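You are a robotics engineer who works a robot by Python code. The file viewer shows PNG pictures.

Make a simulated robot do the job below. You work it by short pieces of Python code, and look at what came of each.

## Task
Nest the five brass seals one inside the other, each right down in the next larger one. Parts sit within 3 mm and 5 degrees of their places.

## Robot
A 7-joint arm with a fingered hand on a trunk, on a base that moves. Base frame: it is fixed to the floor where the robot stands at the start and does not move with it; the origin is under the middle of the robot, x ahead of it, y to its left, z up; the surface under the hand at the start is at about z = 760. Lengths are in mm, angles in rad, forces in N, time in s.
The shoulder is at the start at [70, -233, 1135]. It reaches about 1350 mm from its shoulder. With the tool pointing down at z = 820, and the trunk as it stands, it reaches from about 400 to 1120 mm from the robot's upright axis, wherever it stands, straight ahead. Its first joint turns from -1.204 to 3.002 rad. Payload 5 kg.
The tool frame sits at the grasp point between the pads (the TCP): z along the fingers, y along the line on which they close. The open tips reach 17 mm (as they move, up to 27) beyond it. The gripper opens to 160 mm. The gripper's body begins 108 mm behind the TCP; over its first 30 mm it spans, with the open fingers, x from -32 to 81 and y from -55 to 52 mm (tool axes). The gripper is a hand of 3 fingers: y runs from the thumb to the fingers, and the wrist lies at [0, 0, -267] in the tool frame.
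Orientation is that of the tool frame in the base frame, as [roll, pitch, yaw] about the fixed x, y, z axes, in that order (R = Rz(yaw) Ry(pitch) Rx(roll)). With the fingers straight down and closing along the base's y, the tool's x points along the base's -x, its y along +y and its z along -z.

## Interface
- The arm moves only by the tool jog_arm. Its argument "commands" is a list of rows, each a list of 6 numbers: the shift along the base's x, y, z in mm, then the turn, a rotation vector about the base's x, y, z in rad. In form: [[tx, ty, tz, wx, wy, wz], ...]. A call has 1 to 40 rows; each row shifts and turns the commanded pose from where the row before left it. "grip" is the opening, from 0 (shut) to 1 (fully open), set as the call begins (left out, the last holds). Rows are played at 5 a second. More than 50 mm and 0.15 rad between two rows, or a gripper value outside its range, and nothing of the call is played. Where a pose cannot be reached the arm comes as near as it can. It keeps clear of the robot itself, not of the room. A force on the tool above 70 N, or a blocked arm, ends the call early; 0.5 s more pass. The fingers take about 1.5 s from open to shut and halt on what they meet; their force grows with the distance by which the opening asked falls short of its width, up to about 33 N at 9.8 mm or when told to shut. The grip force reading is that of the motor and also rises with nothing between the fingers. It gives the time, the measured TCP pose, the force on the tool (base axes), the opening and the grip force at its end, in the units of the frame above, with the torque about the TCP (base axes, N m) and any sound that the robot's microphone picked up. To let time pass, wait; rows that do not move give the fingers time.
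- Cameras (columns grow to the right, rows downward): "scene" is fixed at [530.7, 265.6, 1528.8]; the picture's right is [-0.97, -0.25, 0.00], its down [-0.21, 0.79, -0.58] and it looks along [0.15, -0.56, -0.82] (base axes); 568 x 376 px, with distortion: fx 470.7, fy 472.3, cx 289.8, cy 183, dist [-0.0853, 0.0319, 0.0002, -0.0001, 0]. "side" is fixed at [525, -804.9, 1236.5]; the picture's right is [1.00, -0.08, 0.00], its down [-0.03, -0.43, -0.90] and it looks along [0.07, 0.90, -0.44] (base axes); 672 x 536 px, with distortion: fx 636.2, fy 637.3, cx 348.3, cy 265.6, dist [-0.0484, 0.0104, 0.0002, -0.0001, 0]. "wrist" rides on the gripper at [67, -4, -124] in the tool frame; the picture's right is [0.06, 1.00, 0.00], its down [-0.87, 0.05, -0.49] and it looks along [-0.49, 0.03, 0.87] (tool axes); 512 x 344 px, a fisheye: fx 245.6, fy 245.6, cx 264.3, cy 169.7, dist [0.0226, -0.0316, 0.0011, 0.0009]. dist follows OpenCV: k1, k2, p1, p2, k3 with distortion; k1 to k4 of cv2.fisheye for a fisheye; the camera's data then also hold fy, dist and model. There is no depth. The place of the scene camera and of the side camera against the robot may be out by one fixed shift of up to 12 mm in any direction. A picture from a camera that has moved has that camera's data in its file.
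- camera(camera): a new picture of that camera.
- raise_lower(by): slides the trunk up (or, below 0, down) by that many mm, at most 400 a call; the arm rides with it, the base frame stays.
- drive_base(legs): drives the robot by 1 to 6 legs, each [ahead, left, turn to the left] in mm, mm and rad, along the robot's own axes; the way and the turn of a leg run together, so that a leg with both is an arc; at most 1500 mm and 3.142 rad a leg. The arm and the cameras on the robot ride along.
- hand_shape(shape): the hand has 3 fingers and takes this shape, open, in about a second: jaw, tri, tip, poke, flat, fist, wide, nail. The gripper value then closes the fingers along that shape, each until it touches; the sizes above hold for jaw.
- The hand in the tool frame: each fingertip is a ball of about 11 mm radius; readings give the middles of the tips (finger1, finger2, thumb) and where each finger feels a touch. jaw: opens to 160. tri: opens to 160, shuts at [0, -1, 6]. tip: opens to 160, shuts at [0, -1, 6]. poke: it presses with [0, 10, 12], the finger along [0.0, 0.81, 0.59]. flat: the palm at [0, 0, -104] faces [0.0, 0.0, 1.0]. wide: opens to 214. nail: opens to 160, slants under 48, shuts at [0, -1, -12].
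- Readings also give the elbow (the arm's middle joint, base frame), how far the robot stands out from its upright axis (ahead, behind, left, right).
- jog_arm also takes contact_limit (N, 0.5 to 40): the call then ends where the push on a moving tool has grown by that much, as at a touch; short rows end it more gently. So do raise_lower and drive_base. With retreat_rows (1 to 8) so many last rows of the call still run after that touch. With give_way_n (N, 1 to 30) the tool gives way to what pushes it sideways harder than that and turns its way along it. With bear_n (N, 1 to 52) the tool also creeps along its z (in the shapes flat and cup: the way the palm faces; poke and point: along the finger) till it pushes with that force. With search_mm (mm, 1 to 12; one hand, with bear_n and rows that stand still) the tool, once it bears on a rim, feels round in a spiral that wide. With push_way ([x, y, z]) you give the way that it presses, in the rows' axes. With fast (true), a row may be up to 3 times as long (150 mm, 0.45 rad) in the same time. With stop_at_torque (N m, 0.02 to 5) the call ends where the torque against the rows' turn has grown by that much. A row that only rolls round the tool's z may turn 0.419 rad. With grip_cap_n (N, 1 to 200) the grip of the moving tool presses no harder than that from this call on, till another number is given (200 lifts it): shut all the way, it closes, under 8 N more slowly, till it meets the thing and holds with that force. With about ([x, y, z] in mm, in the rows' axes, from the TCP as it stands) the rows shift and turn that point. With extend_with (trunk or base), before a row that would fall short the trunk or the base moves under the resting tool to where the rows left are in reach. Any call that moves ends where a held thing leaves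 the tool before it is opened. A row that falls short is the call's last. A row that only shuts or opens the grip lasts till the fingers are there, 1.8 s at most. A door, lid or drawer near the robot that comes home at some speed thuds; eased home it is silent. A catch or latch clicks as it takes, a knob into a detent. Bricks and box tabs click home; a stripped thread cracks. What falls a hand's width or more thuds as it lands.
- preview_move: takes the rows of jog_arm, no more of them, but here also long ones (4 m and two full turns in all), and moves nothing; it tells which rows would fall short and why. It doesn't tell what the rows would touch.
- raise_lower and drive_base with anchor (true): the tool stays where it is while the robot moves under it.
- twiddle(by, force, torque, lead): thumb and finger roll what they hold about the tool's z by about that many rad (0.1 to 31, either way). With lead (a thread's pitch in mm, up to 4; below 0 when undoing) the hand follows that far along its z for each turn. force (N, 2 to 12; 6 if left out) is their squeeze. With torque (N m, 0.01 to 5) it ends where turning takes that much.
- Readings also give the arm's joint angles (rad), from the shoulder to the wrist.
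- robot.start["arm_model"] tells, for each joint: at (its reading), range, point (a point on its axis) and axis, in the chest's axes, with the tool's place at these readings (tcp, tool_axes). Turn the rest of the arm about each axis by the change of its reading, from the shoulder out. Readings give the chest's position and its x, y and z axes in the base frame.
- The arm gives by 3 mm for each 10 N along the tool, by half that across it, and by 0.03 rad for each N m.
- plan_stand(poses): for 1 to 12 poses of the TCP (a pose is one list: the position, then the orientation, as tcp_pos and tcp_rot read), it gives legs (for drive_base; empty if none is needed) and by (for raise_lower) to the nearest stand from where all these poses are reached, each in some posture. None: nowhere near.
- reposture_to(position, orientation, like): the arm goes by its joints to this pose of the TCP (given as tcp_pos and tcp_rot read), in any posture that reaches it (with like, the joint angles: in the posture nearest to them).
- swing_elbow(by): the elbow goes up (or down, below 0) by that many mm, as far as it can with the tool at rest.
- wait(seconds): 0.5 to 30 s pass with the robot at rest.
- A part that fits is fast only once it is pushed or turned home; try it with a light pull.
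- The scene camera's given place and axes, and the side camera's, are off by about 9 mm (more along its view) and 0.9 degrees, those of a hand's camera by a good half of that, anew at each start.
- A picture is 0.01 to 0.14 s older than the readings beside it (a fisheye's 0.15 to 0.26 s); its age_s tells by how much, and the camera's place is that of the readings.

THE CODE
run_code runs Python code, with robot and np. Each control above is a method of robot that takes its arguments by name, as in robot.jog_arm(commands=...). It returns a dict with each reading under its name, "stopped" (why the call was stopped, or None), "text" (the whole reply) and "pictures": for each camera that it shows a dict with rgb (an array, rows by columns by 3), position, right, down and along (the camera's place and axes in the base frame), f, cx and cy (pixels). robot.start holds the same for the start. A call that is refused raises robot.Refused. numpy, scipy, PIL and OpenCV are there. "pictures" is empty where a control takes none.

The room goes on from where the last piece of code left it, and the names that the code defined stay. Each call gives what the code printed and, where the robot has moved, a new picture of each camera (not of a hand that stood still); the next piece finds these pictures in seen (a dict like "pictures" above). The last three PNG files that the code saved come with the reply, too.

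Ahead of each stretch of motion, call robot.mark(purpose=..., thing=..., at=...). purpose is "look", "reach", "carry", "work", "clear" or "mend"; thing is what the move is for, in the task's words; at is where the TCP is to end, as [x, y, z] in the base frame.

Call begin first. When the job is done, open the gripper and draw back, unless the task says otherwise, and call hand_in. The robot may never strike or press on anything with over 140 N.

Request:
begin()

```text
The code runs in /workdir/runs/start0.
t: 0.0
tcp_pos: [690.7, -131.0, 1083.5]
tcp_rot: [3.141, -0.003, -3.141]
wrist_force: [-1.0, 0.0, -0.4]
ft_torque: [-0.01, -0.01, -0.01]
gripper_width: 160.1
grasp_force: 0.0
shape: jaw
fingertips: [[14.7, 90.0, 7.4], [-14.9, 90.8, 6.4], [0.1, -91.4, 4.9]]
joint angles: [2.283, 0.548, -1.895, 1.881, -1.461, 0.586, 1.265]
elbow: [454.4, -494.9, 1451.8]
trunk travel left (down, up): [-525.0, 415.0]
robot x, y, heading: [2.2, -0.2, 0.004]
stands out: [753.0, 280.0, 280.0, 589.0]
chest position: [5.6, -5.3, 1134.8]
chest axes: [[1.0, 0.0, -0.0042], [0.0, 1.0, 0.0033], [0.0042, -0.0033, 1.0]]
at 0 s; pictures: scene, wrist, side
```

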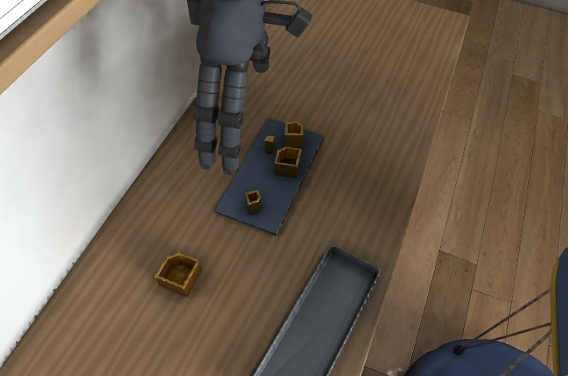

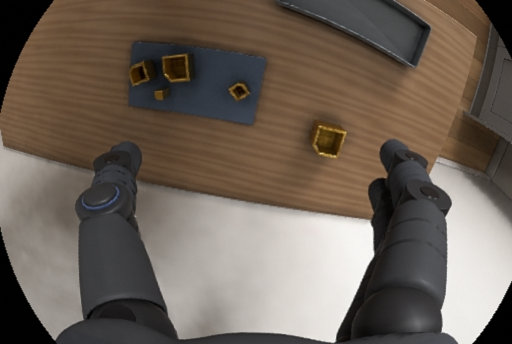

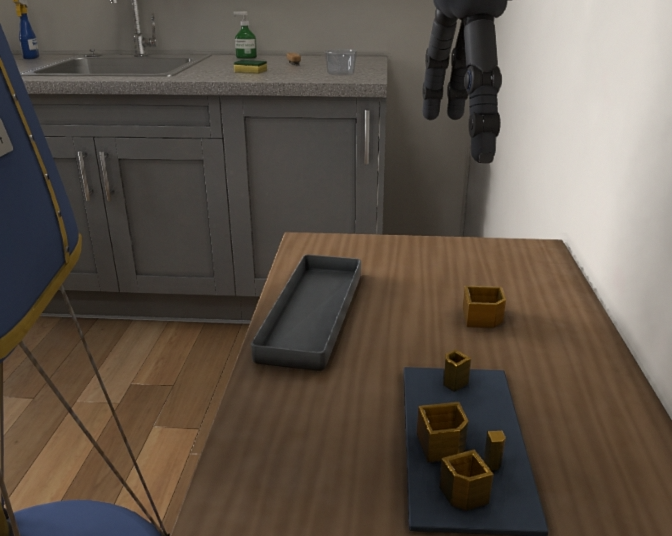

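```python
from PIL import Image
import cv2, json
P=robot.start["pictures"]
print(robot.start.keys())
for k,v in P.items():
    print(k,{a:(b if a!='rgb' else b.shape) for a,b in v.items()})
print(robot.start["arm_model"])
def crop(p,box,s,name):
    im=Image.fromarray(p['rgb']).crop(box)
    im=im.resize((im.width*s,im.height*s),Image.BICUBIC); im.save(name)
crop(P['scene'],(140,100,340,310),5,'a.png')
crop(P['side'],(390,270,560,530),5,'b.png')
crop(P['wrist'],(115,30,365,170),5,'c.png')
```

```text
dict_keys(['stopped', 'text', 't', 'tcp_pos', 'tcp_rot', 'wrist_force', 'ft_torque', 'gripper_width', 'grasp_force', 'shape', 'fingertips', 'joint angles', 'elbow', 'trunk travel left (down, up)', 'robot x, y, heading', 'stands out', 'chest position', 'chest axes', 'pictures', 'arm_model'])
scene {'position': array([ 530.7,  265.6, 1528.8]), 'right': array([-0.9671, -0.2544,  0.    ]), 'down': array([-0.2075,  0.7886, -0.5788]), 'along': array([ 0.1473, -0.5597, -0.8155]), 'f': 470.7, 'cx': 289.8, 'cy': 183.0, 'fy': 472.3, 'dist': array([-0.0853,  0.0319,  0.0002, -0.0001,  0.    ]), 'model': 'radial', 'age_s': 0.036, 'rgb': (376, 568, 3)}
wrist {'position': array([ 624.5, -135. , 1208.4]), 'right': array([-5.990e-02,  9.982e-01, -3.000e-04]), 'down': array([0.8701, 0.0525, 0.49  ]), 'along': array([ 0.4891,  0.0291, -0.8718]), 'f': 245.6, 'cx': 264.3, 'cy': 169.7, 'fy': 245.6, 'dist': array([ 0.0226, -0.0316,  0.0011,  0.0009]), 'model': 'fisheye', 'age_s': 0.209, 'rgb': (344, 512, 3)}
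side {'position': array([ 525. , -804.9, 1236.5]), 'right': array([ 0.9969, -0.0787,  0.    ]), 'down': array([-0.0343, -0.434 , -0.9003]), 'along': array([ 0.0708,  0.8975, -0.4353]), 'f': 636.2, 'cx': 348.3, 'cy': 265.6, 'fy': 637.3, 'dist': array([-0.0484,  0.0104,  0.0002, -0.0001,  0.    ]), 'model': 'radial', 'age_s': 0.025, 'rgb': (536, 672, 3)}
{'at': [2.28341, 0.54838, -1.89525, 1.88094, -1.46119, 0.58608, 1.26536], 'range': [[-1.15192, 2.96706], [-0.40143, 2.56563], [-2.56563, 2.56563], [0.03491, 2.51327], [-1.46608, 1.46608], [-2.00713, 2.00713], [-3.00197, 3.00197]], 'point': [[65.2, -141.5, 1.3], [65.2, -229.4, 1.6], [173.6, -316.9, 96.3], [448.5, -490.6, 320.5], [630.0, -105.8, 301.8], [680.3, -122.0, 223.7], [680.7, -122.3, 168.7]], 'axis': [[0.0, -1.0, 0.0033], [0.6569, -0.0025, -0.7539], [0.6434, -0.5194, 0.5624], [-0.4974, 0.2748, 0.8228], [0.7903, -0.2477, 0.5604], [0.3012, 0.9535, -0.0034], [0.0074, -0.0059, -1.0]], 'slides': [False, False, False, False, False, False, False], 'tcp': [682.3, -123.6, -43.0], 'tool_axes': [[-1.0, 0.0004, -0.0075], [0.0005, 1.0, -0.0059], [0.0074, -0.0059, -1.0]]}
at 0 s; pictures: a.png, b.png, c.png
```

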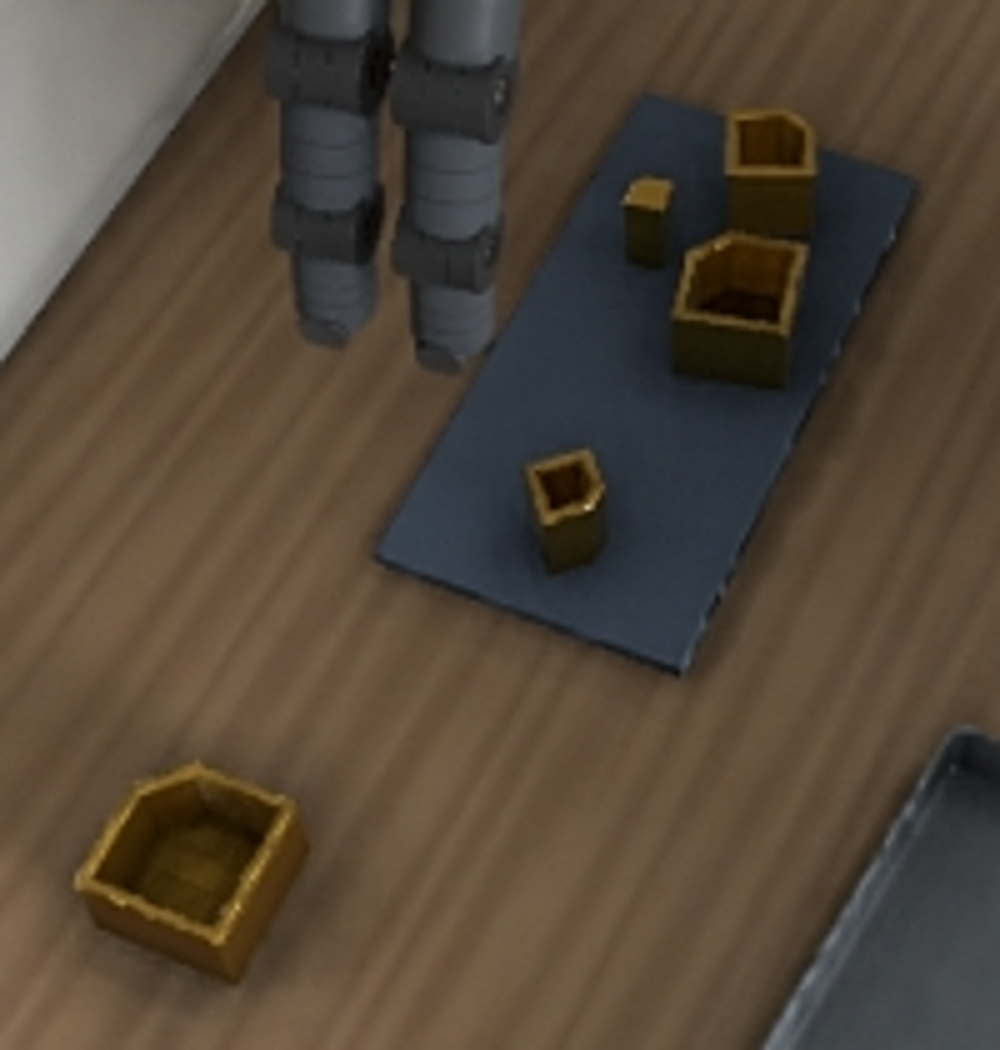

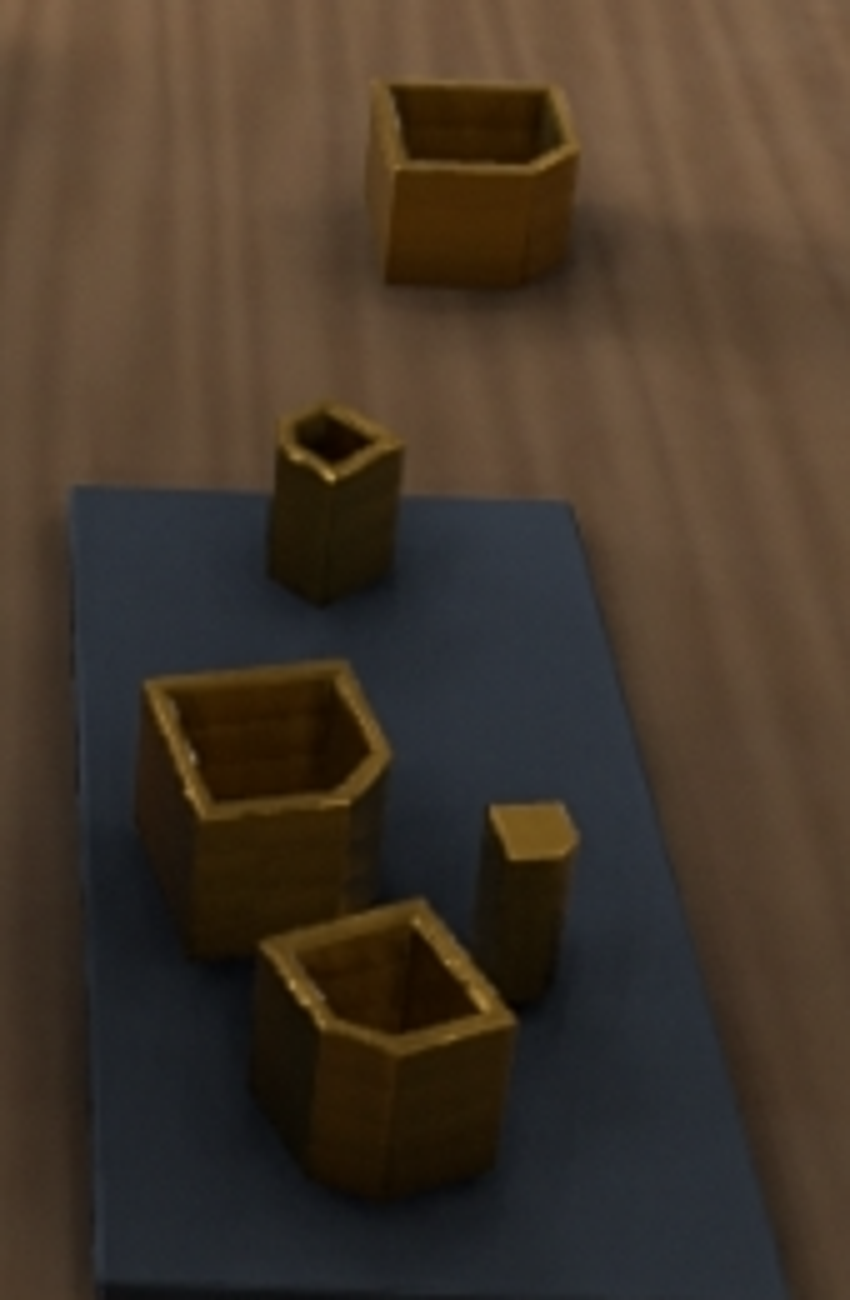

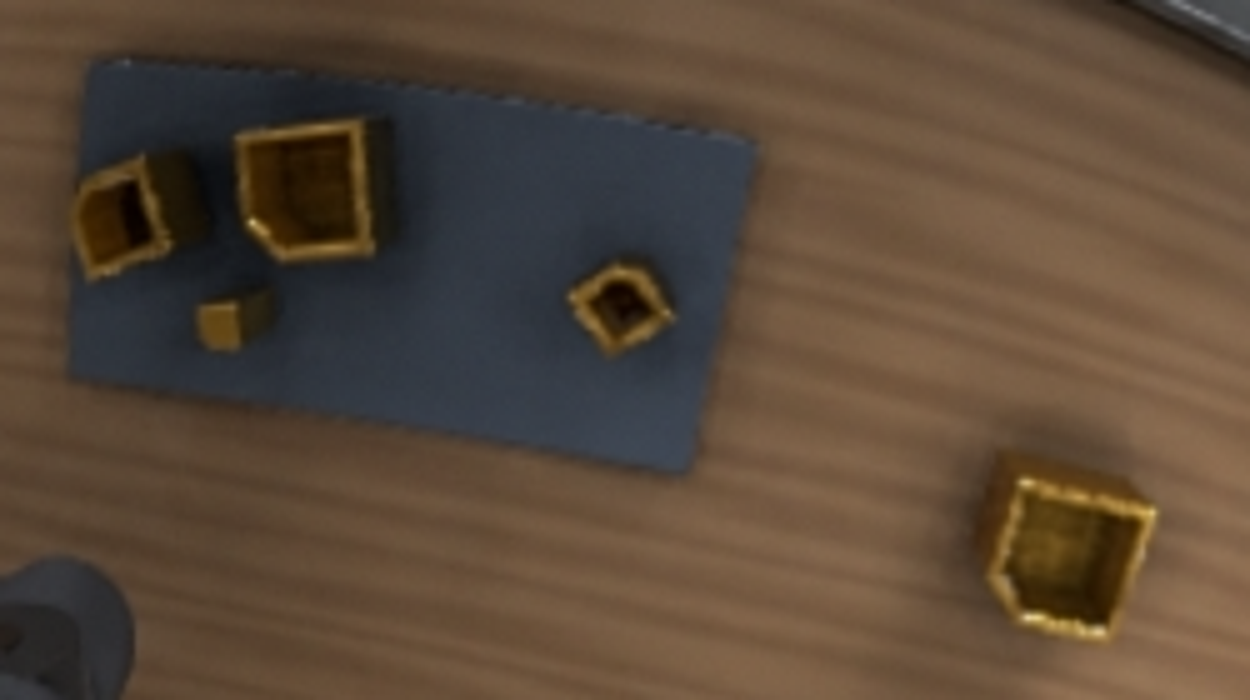

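```python
from scipy.spatial.transform import Rotation as Rot
from scipy.optimize import least_squares
import pickle
def grab(cam,n=6):
    ps=[robot.camera(camera=cam)['pictures'][cam] for _ in range(n)]
    p=dict(ps[-1]); p['rgb']=np.mean([q['rgb'].astype(float) for q in ps],0)
    return p
def camR(p): 
    R=np.array([p['right'],p['down'],p['along']]); u,s,vt=np.linalg.svd(R); return u@vt
def proj(p,X,d=None):
    X=np.atleast_2d(X).astype(float); R=camR(p); c=np.array(p['position'],float)
    Y=(X-c)@R.T
    if d is not None:
        Y=Rot.from_rotvec(d[3:6]).apply(Y-d[:3])
    k=p['dist']
    if p['model']=='fisheye':
        r=np.hypot(Y[:,0],Y[:,1]); th=np.arctan2(r,Y[:,2])
        td=th*(1+k[0]*th**2+k[1]*th**4+k[2]*th**6+k[3]*th**8)
        x=Y[:,0]/np.maximum(r,1e-9)*td; y=Y[:,1]/np.maximum(r,1e-9)*td
    else:
        a=Y[:,0]/Y[:,2]; b=Y[:,1]/Y[:,2]; r2=a*a+b*b
        g=1+k[0]*r2+k[1]*r2**2+k[4]*r2**3
        x=a*g+2*k[2]*a*b+k[3]*(r2+2*a*a); y=b*g+k[2]*(r2+2*b*b)+2*k[3]*a*b
    return np.stack([p['f']*x+p['cx'],p['fy']*y+p['cy']],1)
def onplane(p,uv,z,d=None):
    r=least_squares(lambda q:proj(p,[q[0],q[1],z],d)[0]-np.array(uv),[650,-200])
    return np.array([*r.x,z])
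S0={c:grab(c,8) for c in ['scene','side','wrist']}
def zoom(p,box,s,gamma=0.7):
    a=np.asarray(p['rgb'],np.float32)
    x0,y0,x1,y1=box
    M=np.array([[s,0,(0.5-x0)*s-0.5],[0,s,(0.5-y0)*s-0.5]],float)
    z=cv2.warpAffine(a,M,((x1-x0)*s,(y1-y0)*s),flags=cv2.INTER_CUBIC)
    return (255*np.clip(z/255,0,1)**gamma).astype(np.uint8)
Image.fromarray(zoom(S0['scene'],(235,110,315,220),10)).save('a.png')
Image.fromarray(zoom(S0['side'],(405,340,525,520),7)).save('b.png')
Image.fromarray(zoom(S0['wrist'],(120,40,260,110),10)).save('c.png')
print(np.abs(S0['side']['rgb']-P['side']['rgb']).mean())
```

```text
0.6646199573190594
at 0 s; pictures: a.png, b.png, c.png
```

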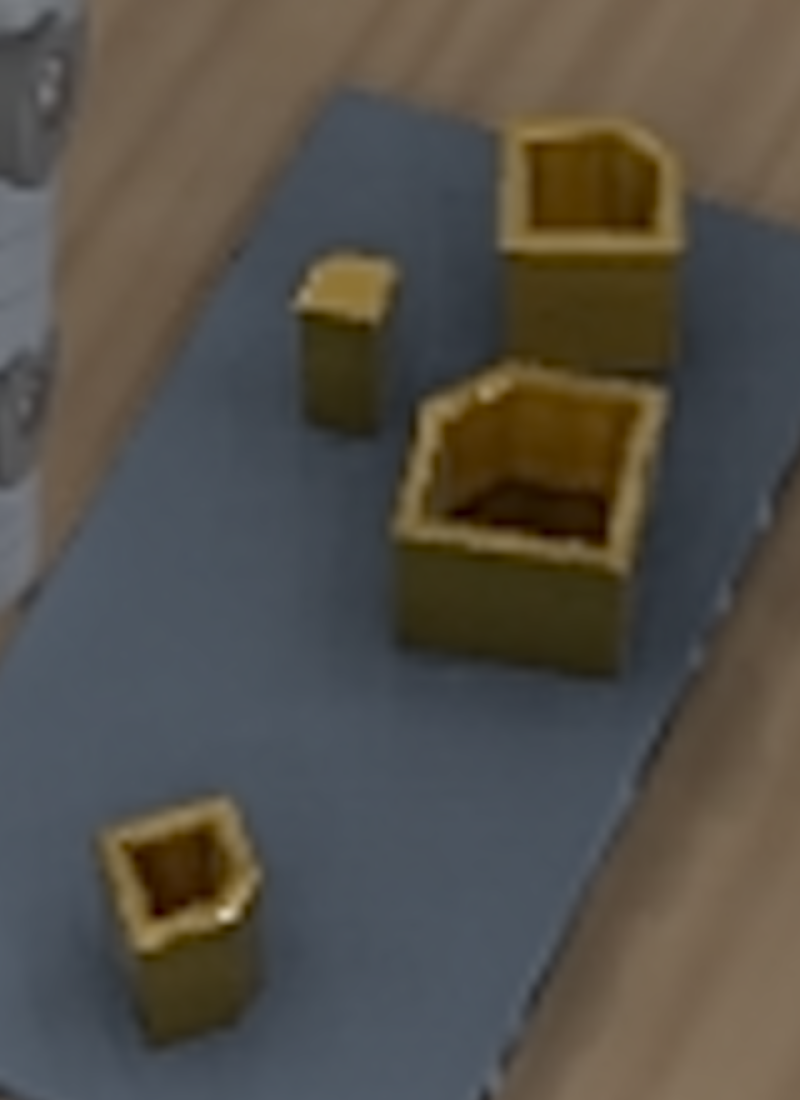

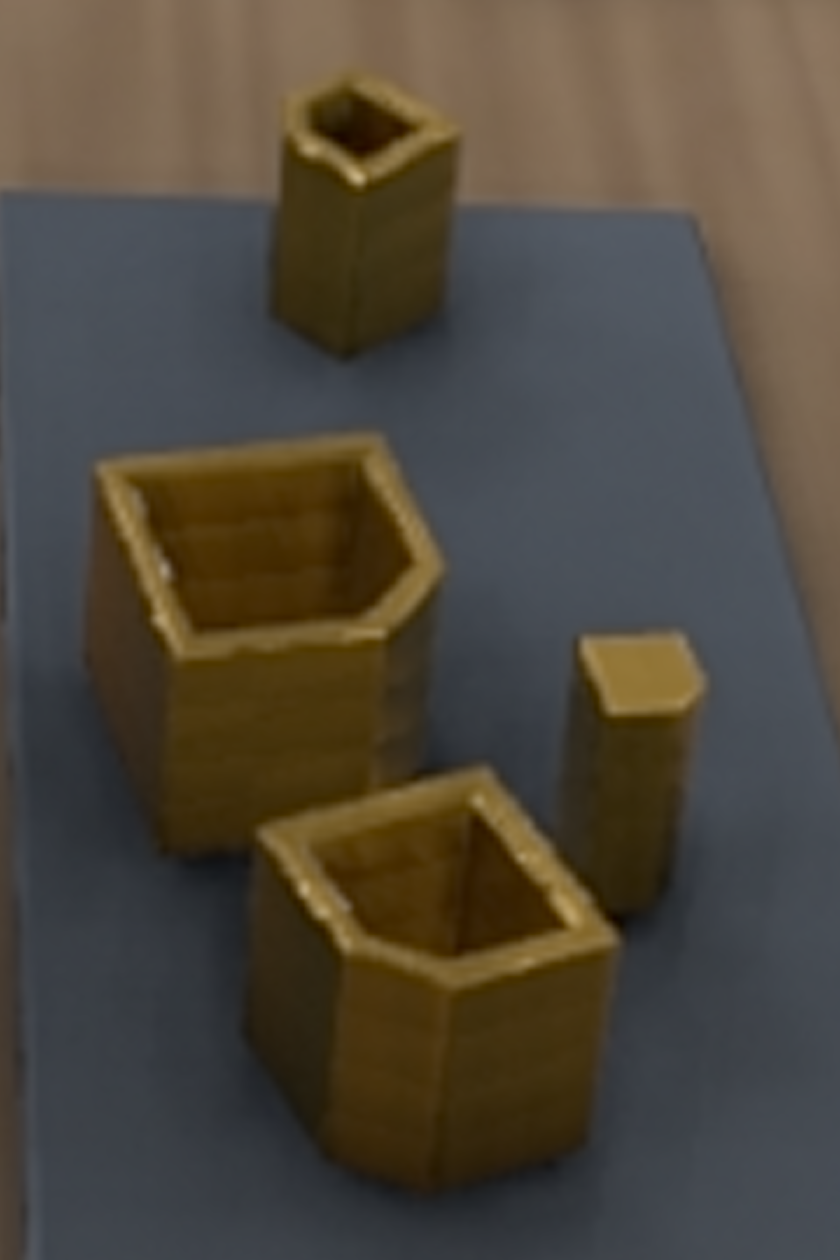

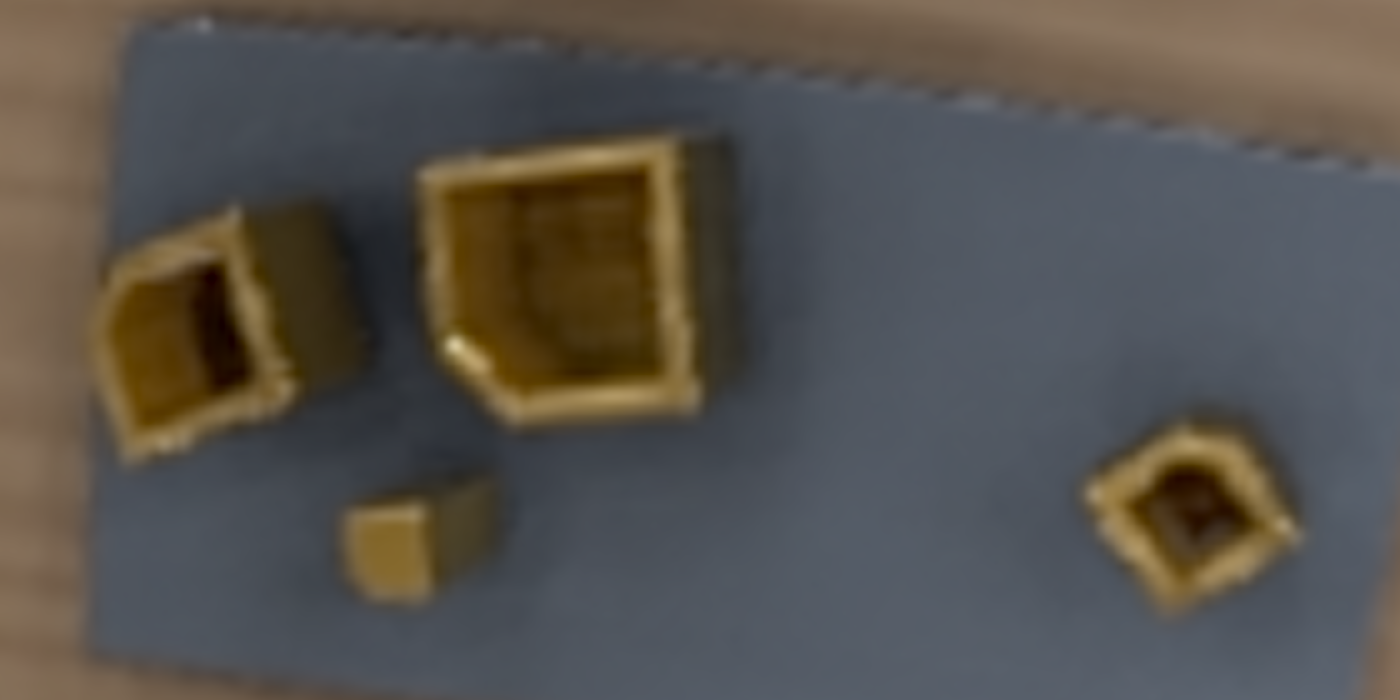

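```python
a=zoom(S0['scene'],(148,245,208,305),10); b=zoom(S0['side'],(455,277,515,337),10); c=zoom(S0['wrist'],(299,109,359,169),10)
Image.fromarray(np.hstack([a,b,c])).save('a.png')
Image.fromarray(np.hstack([zoom(S0['scene'],(170,0,330,190),5),zoom(S0['side'],(400,0,540,190),5)])).save('b.png')
Image.fromarray(zoom(S0['wrist'],(0,0,512,344),3)).save('c.png')
```

```text
at 0 s; pictures: a.png, b.png, c.png
```

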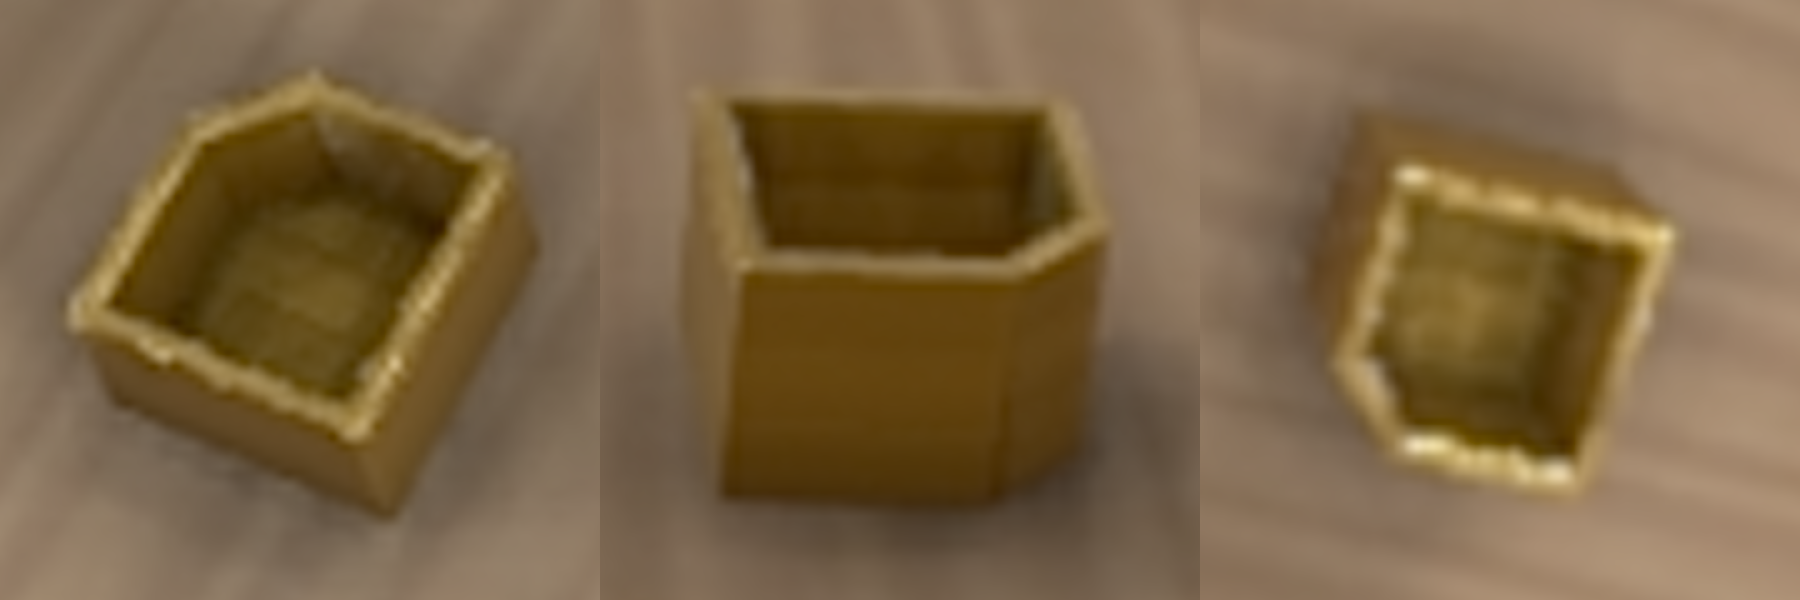

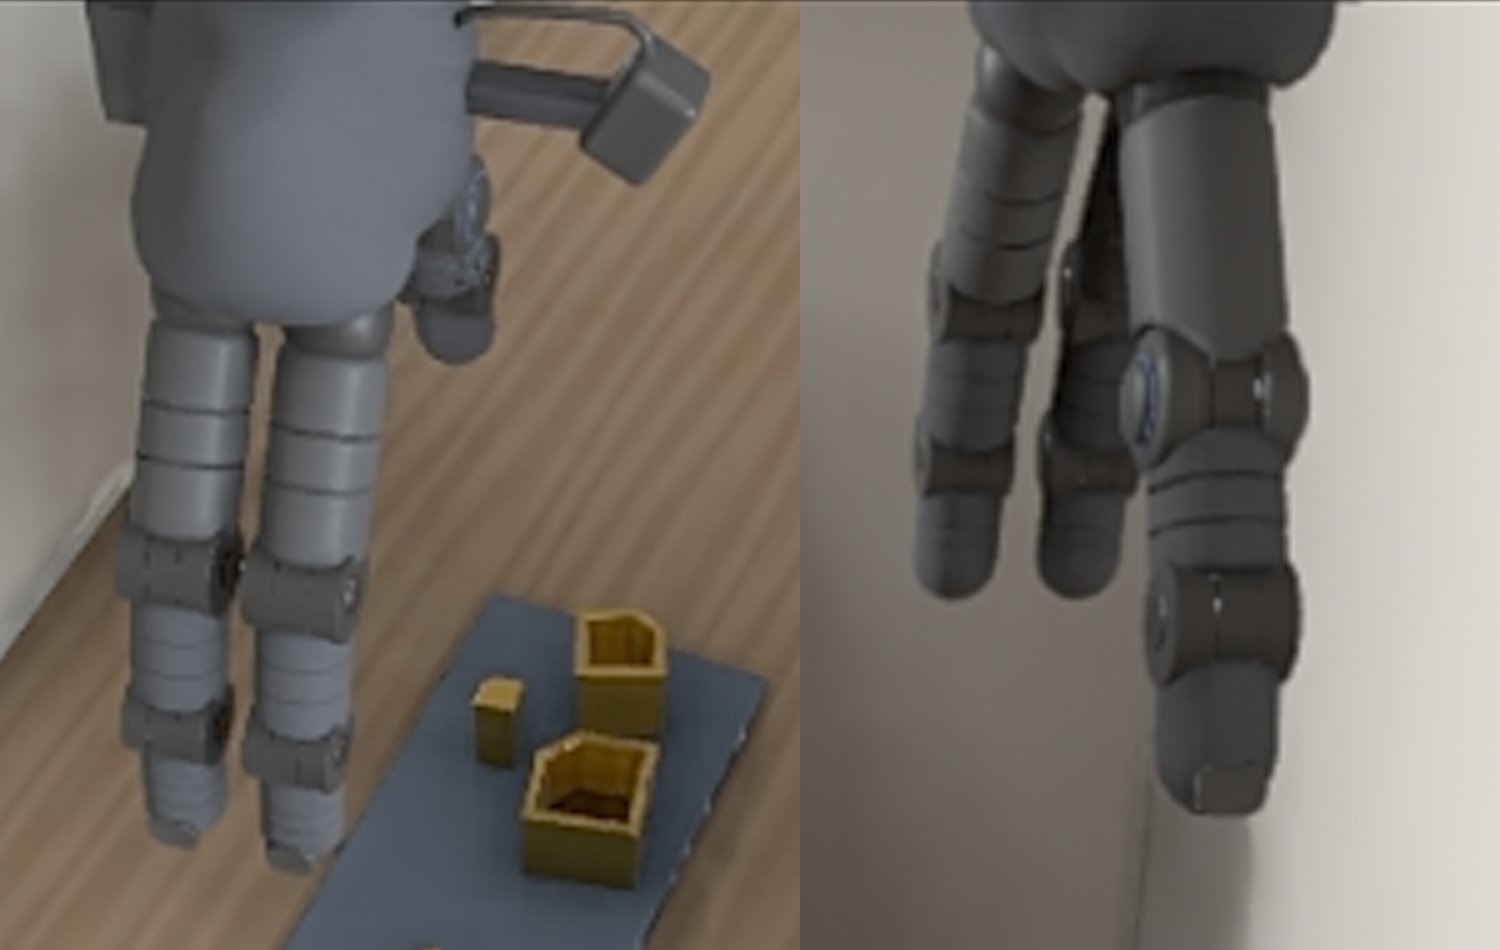

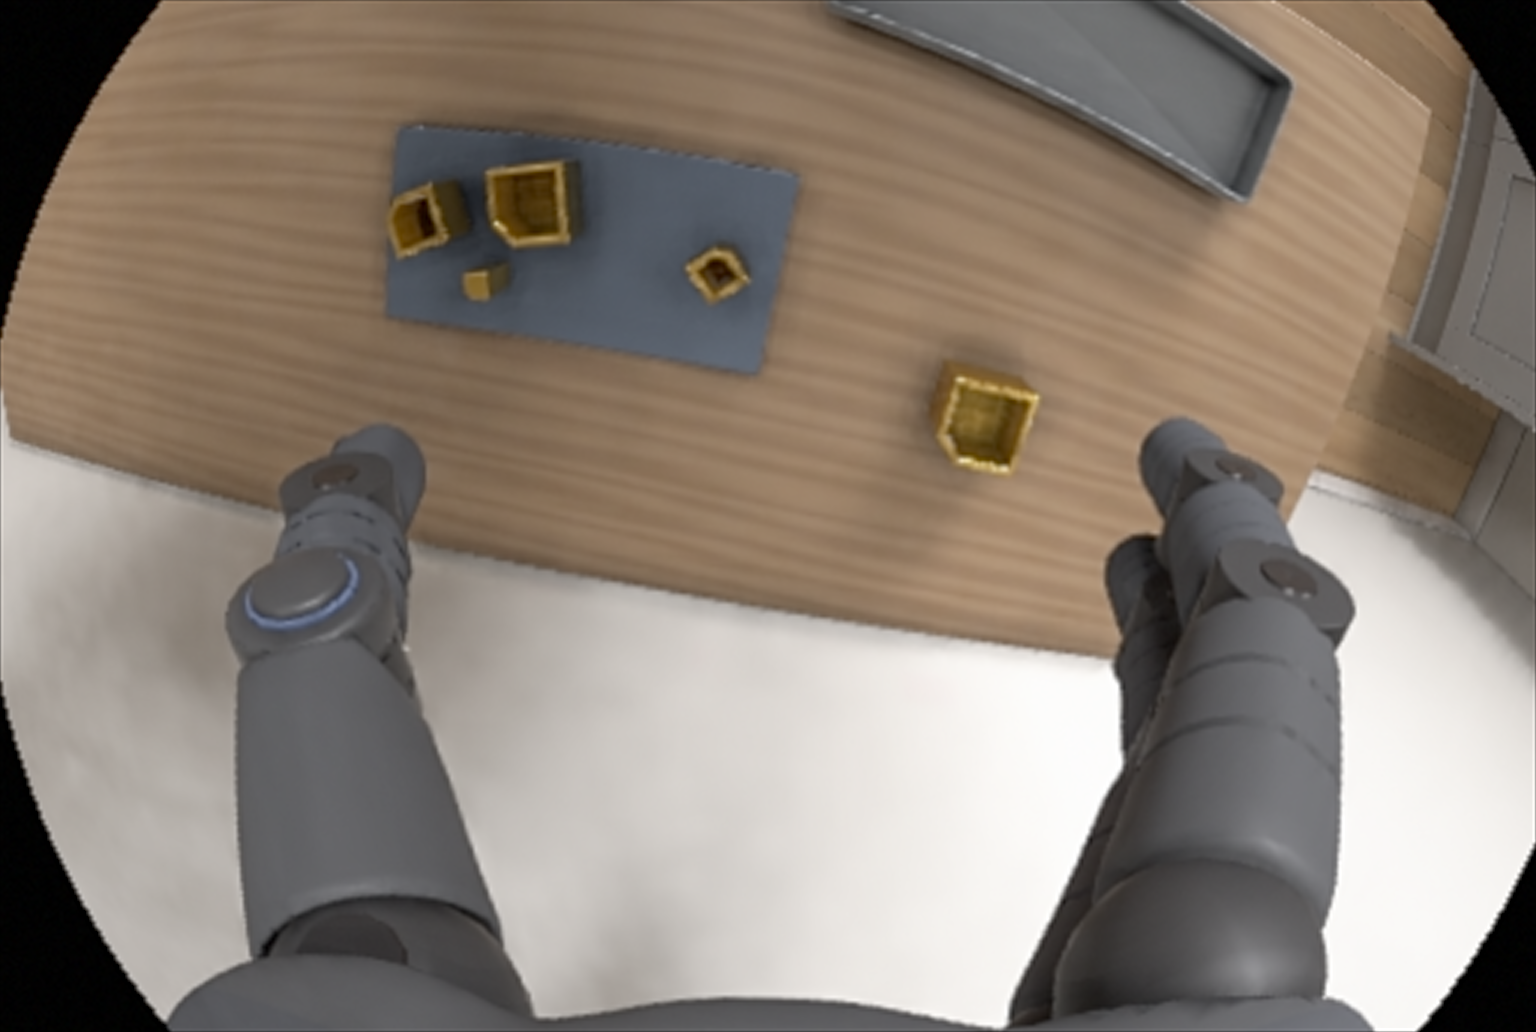

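```python
def uv(box,s,X,Y): return np.array([box[0]+(X+.5)/s-.5, box[1]+(Y+.5)/s-.5])
obs=[]
def add(cam,name,box,s,pts,off=0):
    for k,(X,Y) in pts.items(): obs.append((cam,name,k,uv(box,s,X-off,Y)))
add('side','A',(455,277),10,{0:(1012,280),1:(1108,225),2:(1064,96),3:(697,89),4:(742,270),9:(722,496),5:(997,503)},600)
add('scene','A',(148,245),10,{0:(315,72),1:(193,122),2:(68,322),3:(362,440),4:(505,153),8:(392,520),9:(540,252),7:(108,402)})
add('wrist','A',(299,109),10,{0:(1335,368),1:(1398,462),2:(1582,495),3:(1677,228),4:(1397,163)},1200)
sb,cb,wb=(405,340),(235,110),(120,40)
add('side','B',sb,7,{0:(384,640),1:(446,566),2:(381,433),3:(95,462),4:(176,658),9:(163,855),8:(85,660)})
add('scene','B',cb,10,{0:(513,360),1:(420,402),2:(392,535),3:(628,572),4:(670,385),7:(397,648),8:(620,678)})
add('wrist','B',wb,10,{0:(432,350),1:(510,428),2:(702,412),3:(680,135),4:(416,170)})
add('side','C',sb,7,{0:(345,952),1:(449,988),2:(620,940),3:(485,765),4:(256,830),6:(435,1195),7:(588,1145),9:(245,1030),5:(325,1155)})
add('scene','C',cb,10,{0:(680,158),1:(622,118),2:(503,120),3:(500,252),4:(686,252),9:(675,370)})
add('wrist','C',wb,10,{0:(112,265),1:(88,335),2:(127,467),3:(297,400),4:(240,205)})
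add('side','D',sb,7,{0:(288,95),1:(283,140),2:(358,187),3:(462,130),4:(348,68),7:(345,360),8:(445,310),6:(272,315)})
add('scene','D',cb,10,{0:(232,922),1:(262,872),2:(228,793),3:(98,832),4:(140,955),9:(152,1050)})
add('wrist','D',wb,10,{0:(1245,440),1:(1185,422),2:(1083,495),3:(1172,615),4:(1303,535)})
add('side','E',sb,7,{0:(688,712),1:(707,685),2:(684,632),3:(579,636),4:(606,715)})
add('scene','E',cb,10,{0:(335,255),1:(312,268),2:(293,310),3:(380,322),4:(400,262),7:(305,428),8:(375,437)})
add('wrist','E',wb,10,{0:(345,575),1:(370,602),2:(432,603),3:(425,500),4:(342,512)})
def toolR(r): return Rot.from_euler('xyz',r['tcp_rot']).as_matrix()
st=robot.start
tips0=np.array(st['fingertips'])@toolR(st).T+np.array(st['tcp_pos'])
tipobs=[('side',0,uv((400,0),5,155,560)),('side',1,uv((400,0),5,279,558)),('side',2,uv((400,0),5,417,757)),
('scene',1,uv((170,0),5,187,800)),('scene',0,uv((170,0),5,302,822)),('scene',2,uv((170,0),5,455,325)),
('wrist',2,uv((0,0),3,378,470)),('wrist',0,uv((0,0),3,1184,460)),('wrist',1,uv((0,0),3,1143,572))]
def poly(a,b,c): return np.array([[a/2,b/2-c],[a/2-c,b/2],[-a/2,b/2],[-a/2,-b/2],[a/2,-b/2]])
def verts(q,z0):
    x,y,yaw,a,b,c,h=q
    V=poly(a,b,c)@np.array([[np.cos(yaw),np.sin(yaw)],[-np.sin(yaw),np.cos(yaw)]])+[x,y]
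    return np.vstack([np.c_[V,np.full(5,z0+h)],np.c_[V,np.full(5,z0)]])
names='ABCDE'; cams=['scene','side','wrist']
init={}
for n,yaw,a in zip(names,[-1.57,-1.4,-2.8,2.1,-1.5],[50,40,30,22,13]):
    pts=[onplane(S0['wrist'],o[3],800) for o in obs if o[0]=='wrist' and o[1]==n]
    m=np.mean(pts,0); init[n]=[m[0],m[1],yaw,a,a,a*.3,38]
x0=np.r_[np.concatenate([init[n] for n in names]),760,763,np.zeros(18)]
def res(x):
    Q={n:x[7*i:7*i+7] for i,n in enumerate(names)}; zt,zm=x[35:37]; D={c:x[37+6*i:43+6*i] for i,c in enumerate(cams)}
    V={n:verts(Q[n],zt if n=='A' else zm) for n in names}
    r=[(proj(S0[c],V[n][k],D[c])[0]-u)/0.4 for c,n,k,u in obs]
    r+=[(proj(S0[c],tips0[k],D[c])[0]-u)/1.0 for c,k,u in tipobs]
    for c in cams:
        s=0.55 if c=='wrist' else 1
        r+=[D[c][:3]/(8*s),D[c][3:]/(0.011*s)]
    r+=[[(zt-760)/8,(zm-zt-3)/1.5]]
    return np.concatenate(r)
sol=least_squares(res,x0)
x=sol.x; np.set_printoptions(precision=3,suppress=True,linewidth=150)
sd=np.sqrt(np.diag(np.linalg.inv(sol.jac.T@sol.jac)))
for i,n in enumerate(names): print(n,x[7*i:7*i+7],np.degrees(x[7*i+2]),sd[7*i:7*i+7])
print(x[35:37],sd[35:37]); print(x[37:].reshape(3,6)); print(np.sqrt(np.mean(sol.fun**2)))
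print(sol.fun[2*len(obs):2*len(obs)+18])
X0=x.copy()
```

```text
A [780.646  -0.961  -1.695  55.604  55.198  15.992  36.916] -97.09384419323663 [1.218 1.29  0.006 0.517 0.481 0.365 0.552]
B [ 660.267 -278.162   -1.494   46.627   45.963   14.255   37.872] -85.5746986336651 [0.968 1.3   0.006 0.435 0.411 0.342 0.45 ]
C [ 666.306 -350.504   -2.87    35.959   36.248   10.639   37.441] -164.41070107011691 [1.094 1.62  0.007 0.359 0.374 0.231 0.437]
D [ 696.874 -167.966    2.174   26.443   25.554    8.225   37.626] 124.55802959662438 [0.893 0.974 0.01  0.376 0.37  0.346 0.479]
E [ 707.062 -311.112   -1.556   16.475   16.571    4.653   37.63 ] -89.1249104792964 [1.05  1.452 0.015 0.398 0.333 0.338 0.458]
[763.49  770.013] [2.414 2.287]
[[ -0.233   6.195 -11.161   0.01   -0.02    0.011]
 [ -7.378  -6.075  -1.591  -0.002   0.002   0.001]
 [  2.066  -1.877  -7.091  -0.007  -0.01    0.008]]
0.9108482052516389
[-0.046  1.041 -0.919  0.23  -0.43   0.098 -0.612 -0.456 -0.397  0.253  0.176 -0.895 -0.563  0.935 -1.015 -0.287  2.095 -0.221]
at 0 s; pictures: none, as the robot has not moved
```

```python
R0=np.diag([-1.,1,-1])
def Rpsi(deg): return Rot.from_euler('z',deg,degrees=True).as_matrix()@R0
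last=robot.start
def show(r):
    global last
    last=r
    print('\n'.join(l for l in r['text'].split('\n') if not l.startswith(('trunk','stands','chest a','elbow'))))
    R=toolR(r); print('psi',np.degrees(np.arctan2(-R[0,1],R[1,1])).round(2),'z axis',R[:,2])
def psi_of(r):
    R=toolR(r); return np.degrees(np.arctan2(-R[0,1],R[1,1]))
def path_rows(pts,R1,n=None,step=42,rstep=0.135,r=None,rot_win=(0,1)):
    # smooth Bezier path from the present pose through control points pts, turning on the way
    r=r or last
    C=np.vstack([r['tcp_pos'],pts]).astype(float); Ra=toolR(r)
    w=Rot.from_matrix(R1@Ra.T).as_rotvec()
    from scipy.special import comb
    t=np.linspace(0,1,400); m=len(C)-1
    B=sum(comb(m,i)*((1-t)**(m-i)*t**i)[:,None]*C[i] for i in range(m+1))
    s=np.r_[0,np.cumsum(np.linalg.norm(np.diff(B,axis=0),axis=1))]; L=max(s[-1],1e-6)
    for N in ([n] if n else range(2,41)):
        u=np.linspace(0,1,N+1); e=0.45*u+0.55*(0.5-0.5*np.cos(np.pi*u))
        Pp=np.stack([np.interp(e*L,s+np.arange(400)*1e-12,B[:,k]) for k in range(3)],1)
        er=np.clip((e-rot_win[0])/(rot_win[1]-rot_win[0]),0,1)
        rows=np.c_[np.diff(Pp,axis=0),np.diff(er)[:,None]*w]
        if np.linalg.norm(rows[:,:3],axis=1).max()<=step and np.linalg.norm(rows[:,3:],axis=1).max()<=rstep: break
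    return rows.tolist()
views=[dict(r=robot.start,pics=S0,tag='start')]
def snap(tag,n=5):
    v=dict(r=last,pics={c:grab(c,n) for c in cams},tag=tag); views.append(v); return v
tgt=[660.3,-278.2,868]
rows=path_rows([[665,-265,980],tgt],Rpsi(94.4))
pv=robot.preview_move(commands=rows); print(len(rows),pv['text'])
```

```text
16 every row is in reach
fingertips at the last pose, as now bent (base frame): [[571.0, -299.0, 863.0], [569.0, -269.0, 863.0], [752.0, -270.0, 865.0]]
at 0 s; pictures: scene, wrist, side
```

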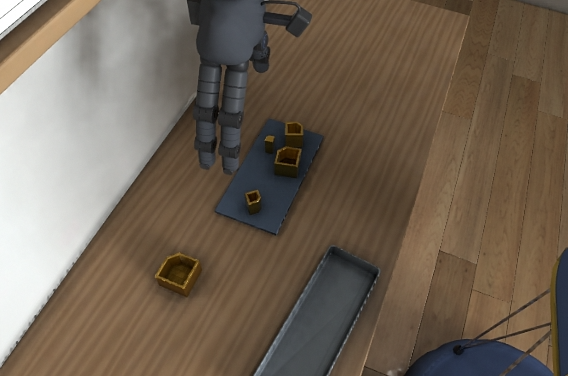

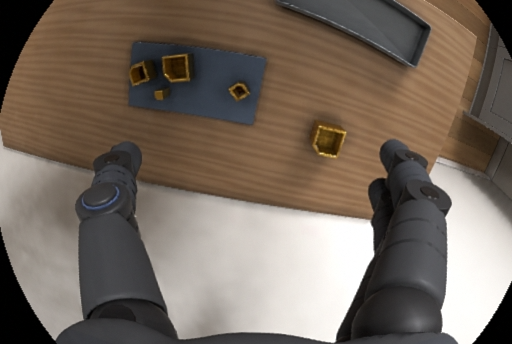

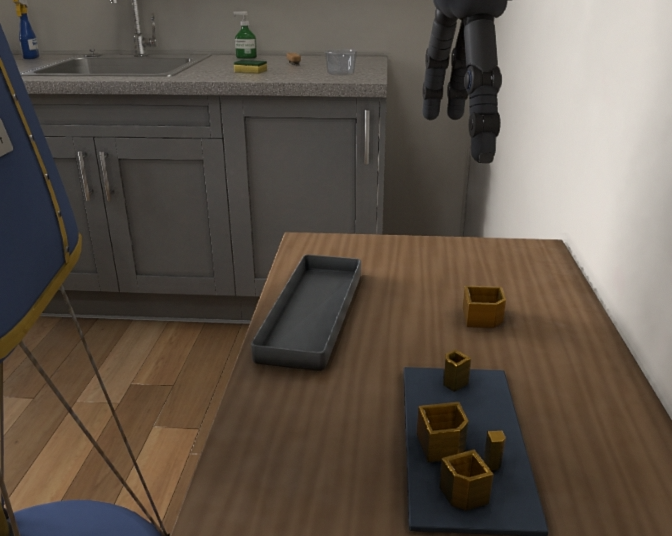

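```python
robot.mark(purpose="reach",thing="second largest brass seal",at=tgt)
show(robot.jog_arm(commands=rows,grip=0.40))
v=snap('aboveB')
Image.fromarray(zoom(v['pics']['wrist'],(130,20,400,260),5)).save('a.png')
```

```text
t: 4.3
tcp_pos: [660.1, -277.7, 870.4]
tcp_rot: [3.136, 0.007, -1.499]
wrist_force: [0.0, 0.2, 0.0]
ft_torque: [-0.01, 0.02, 0.03]
gripper_width: 62.3
grasp_force: 0.1
shape: jaw
fingertips: [[15.0, 42.2, 5.9], [-14.5, 41.9, 6.0], [-0.6, -42.9, 4.9]]
joint angles: [2.215, 0.782, -2.231, 2.096, -1.197, 0.297, -0.421]
joints allow a turn about the tool's z of: [3.491, -2.618]
robot x, y, heading: [2.2, -0.2, 0.004]
chest position: [4.9, -5.3, 1134.4]
psi 94.12 z axis [-0.006  0.007 -1.   ]
at 4 s; pictures: scene, wrist, side, a.png
```

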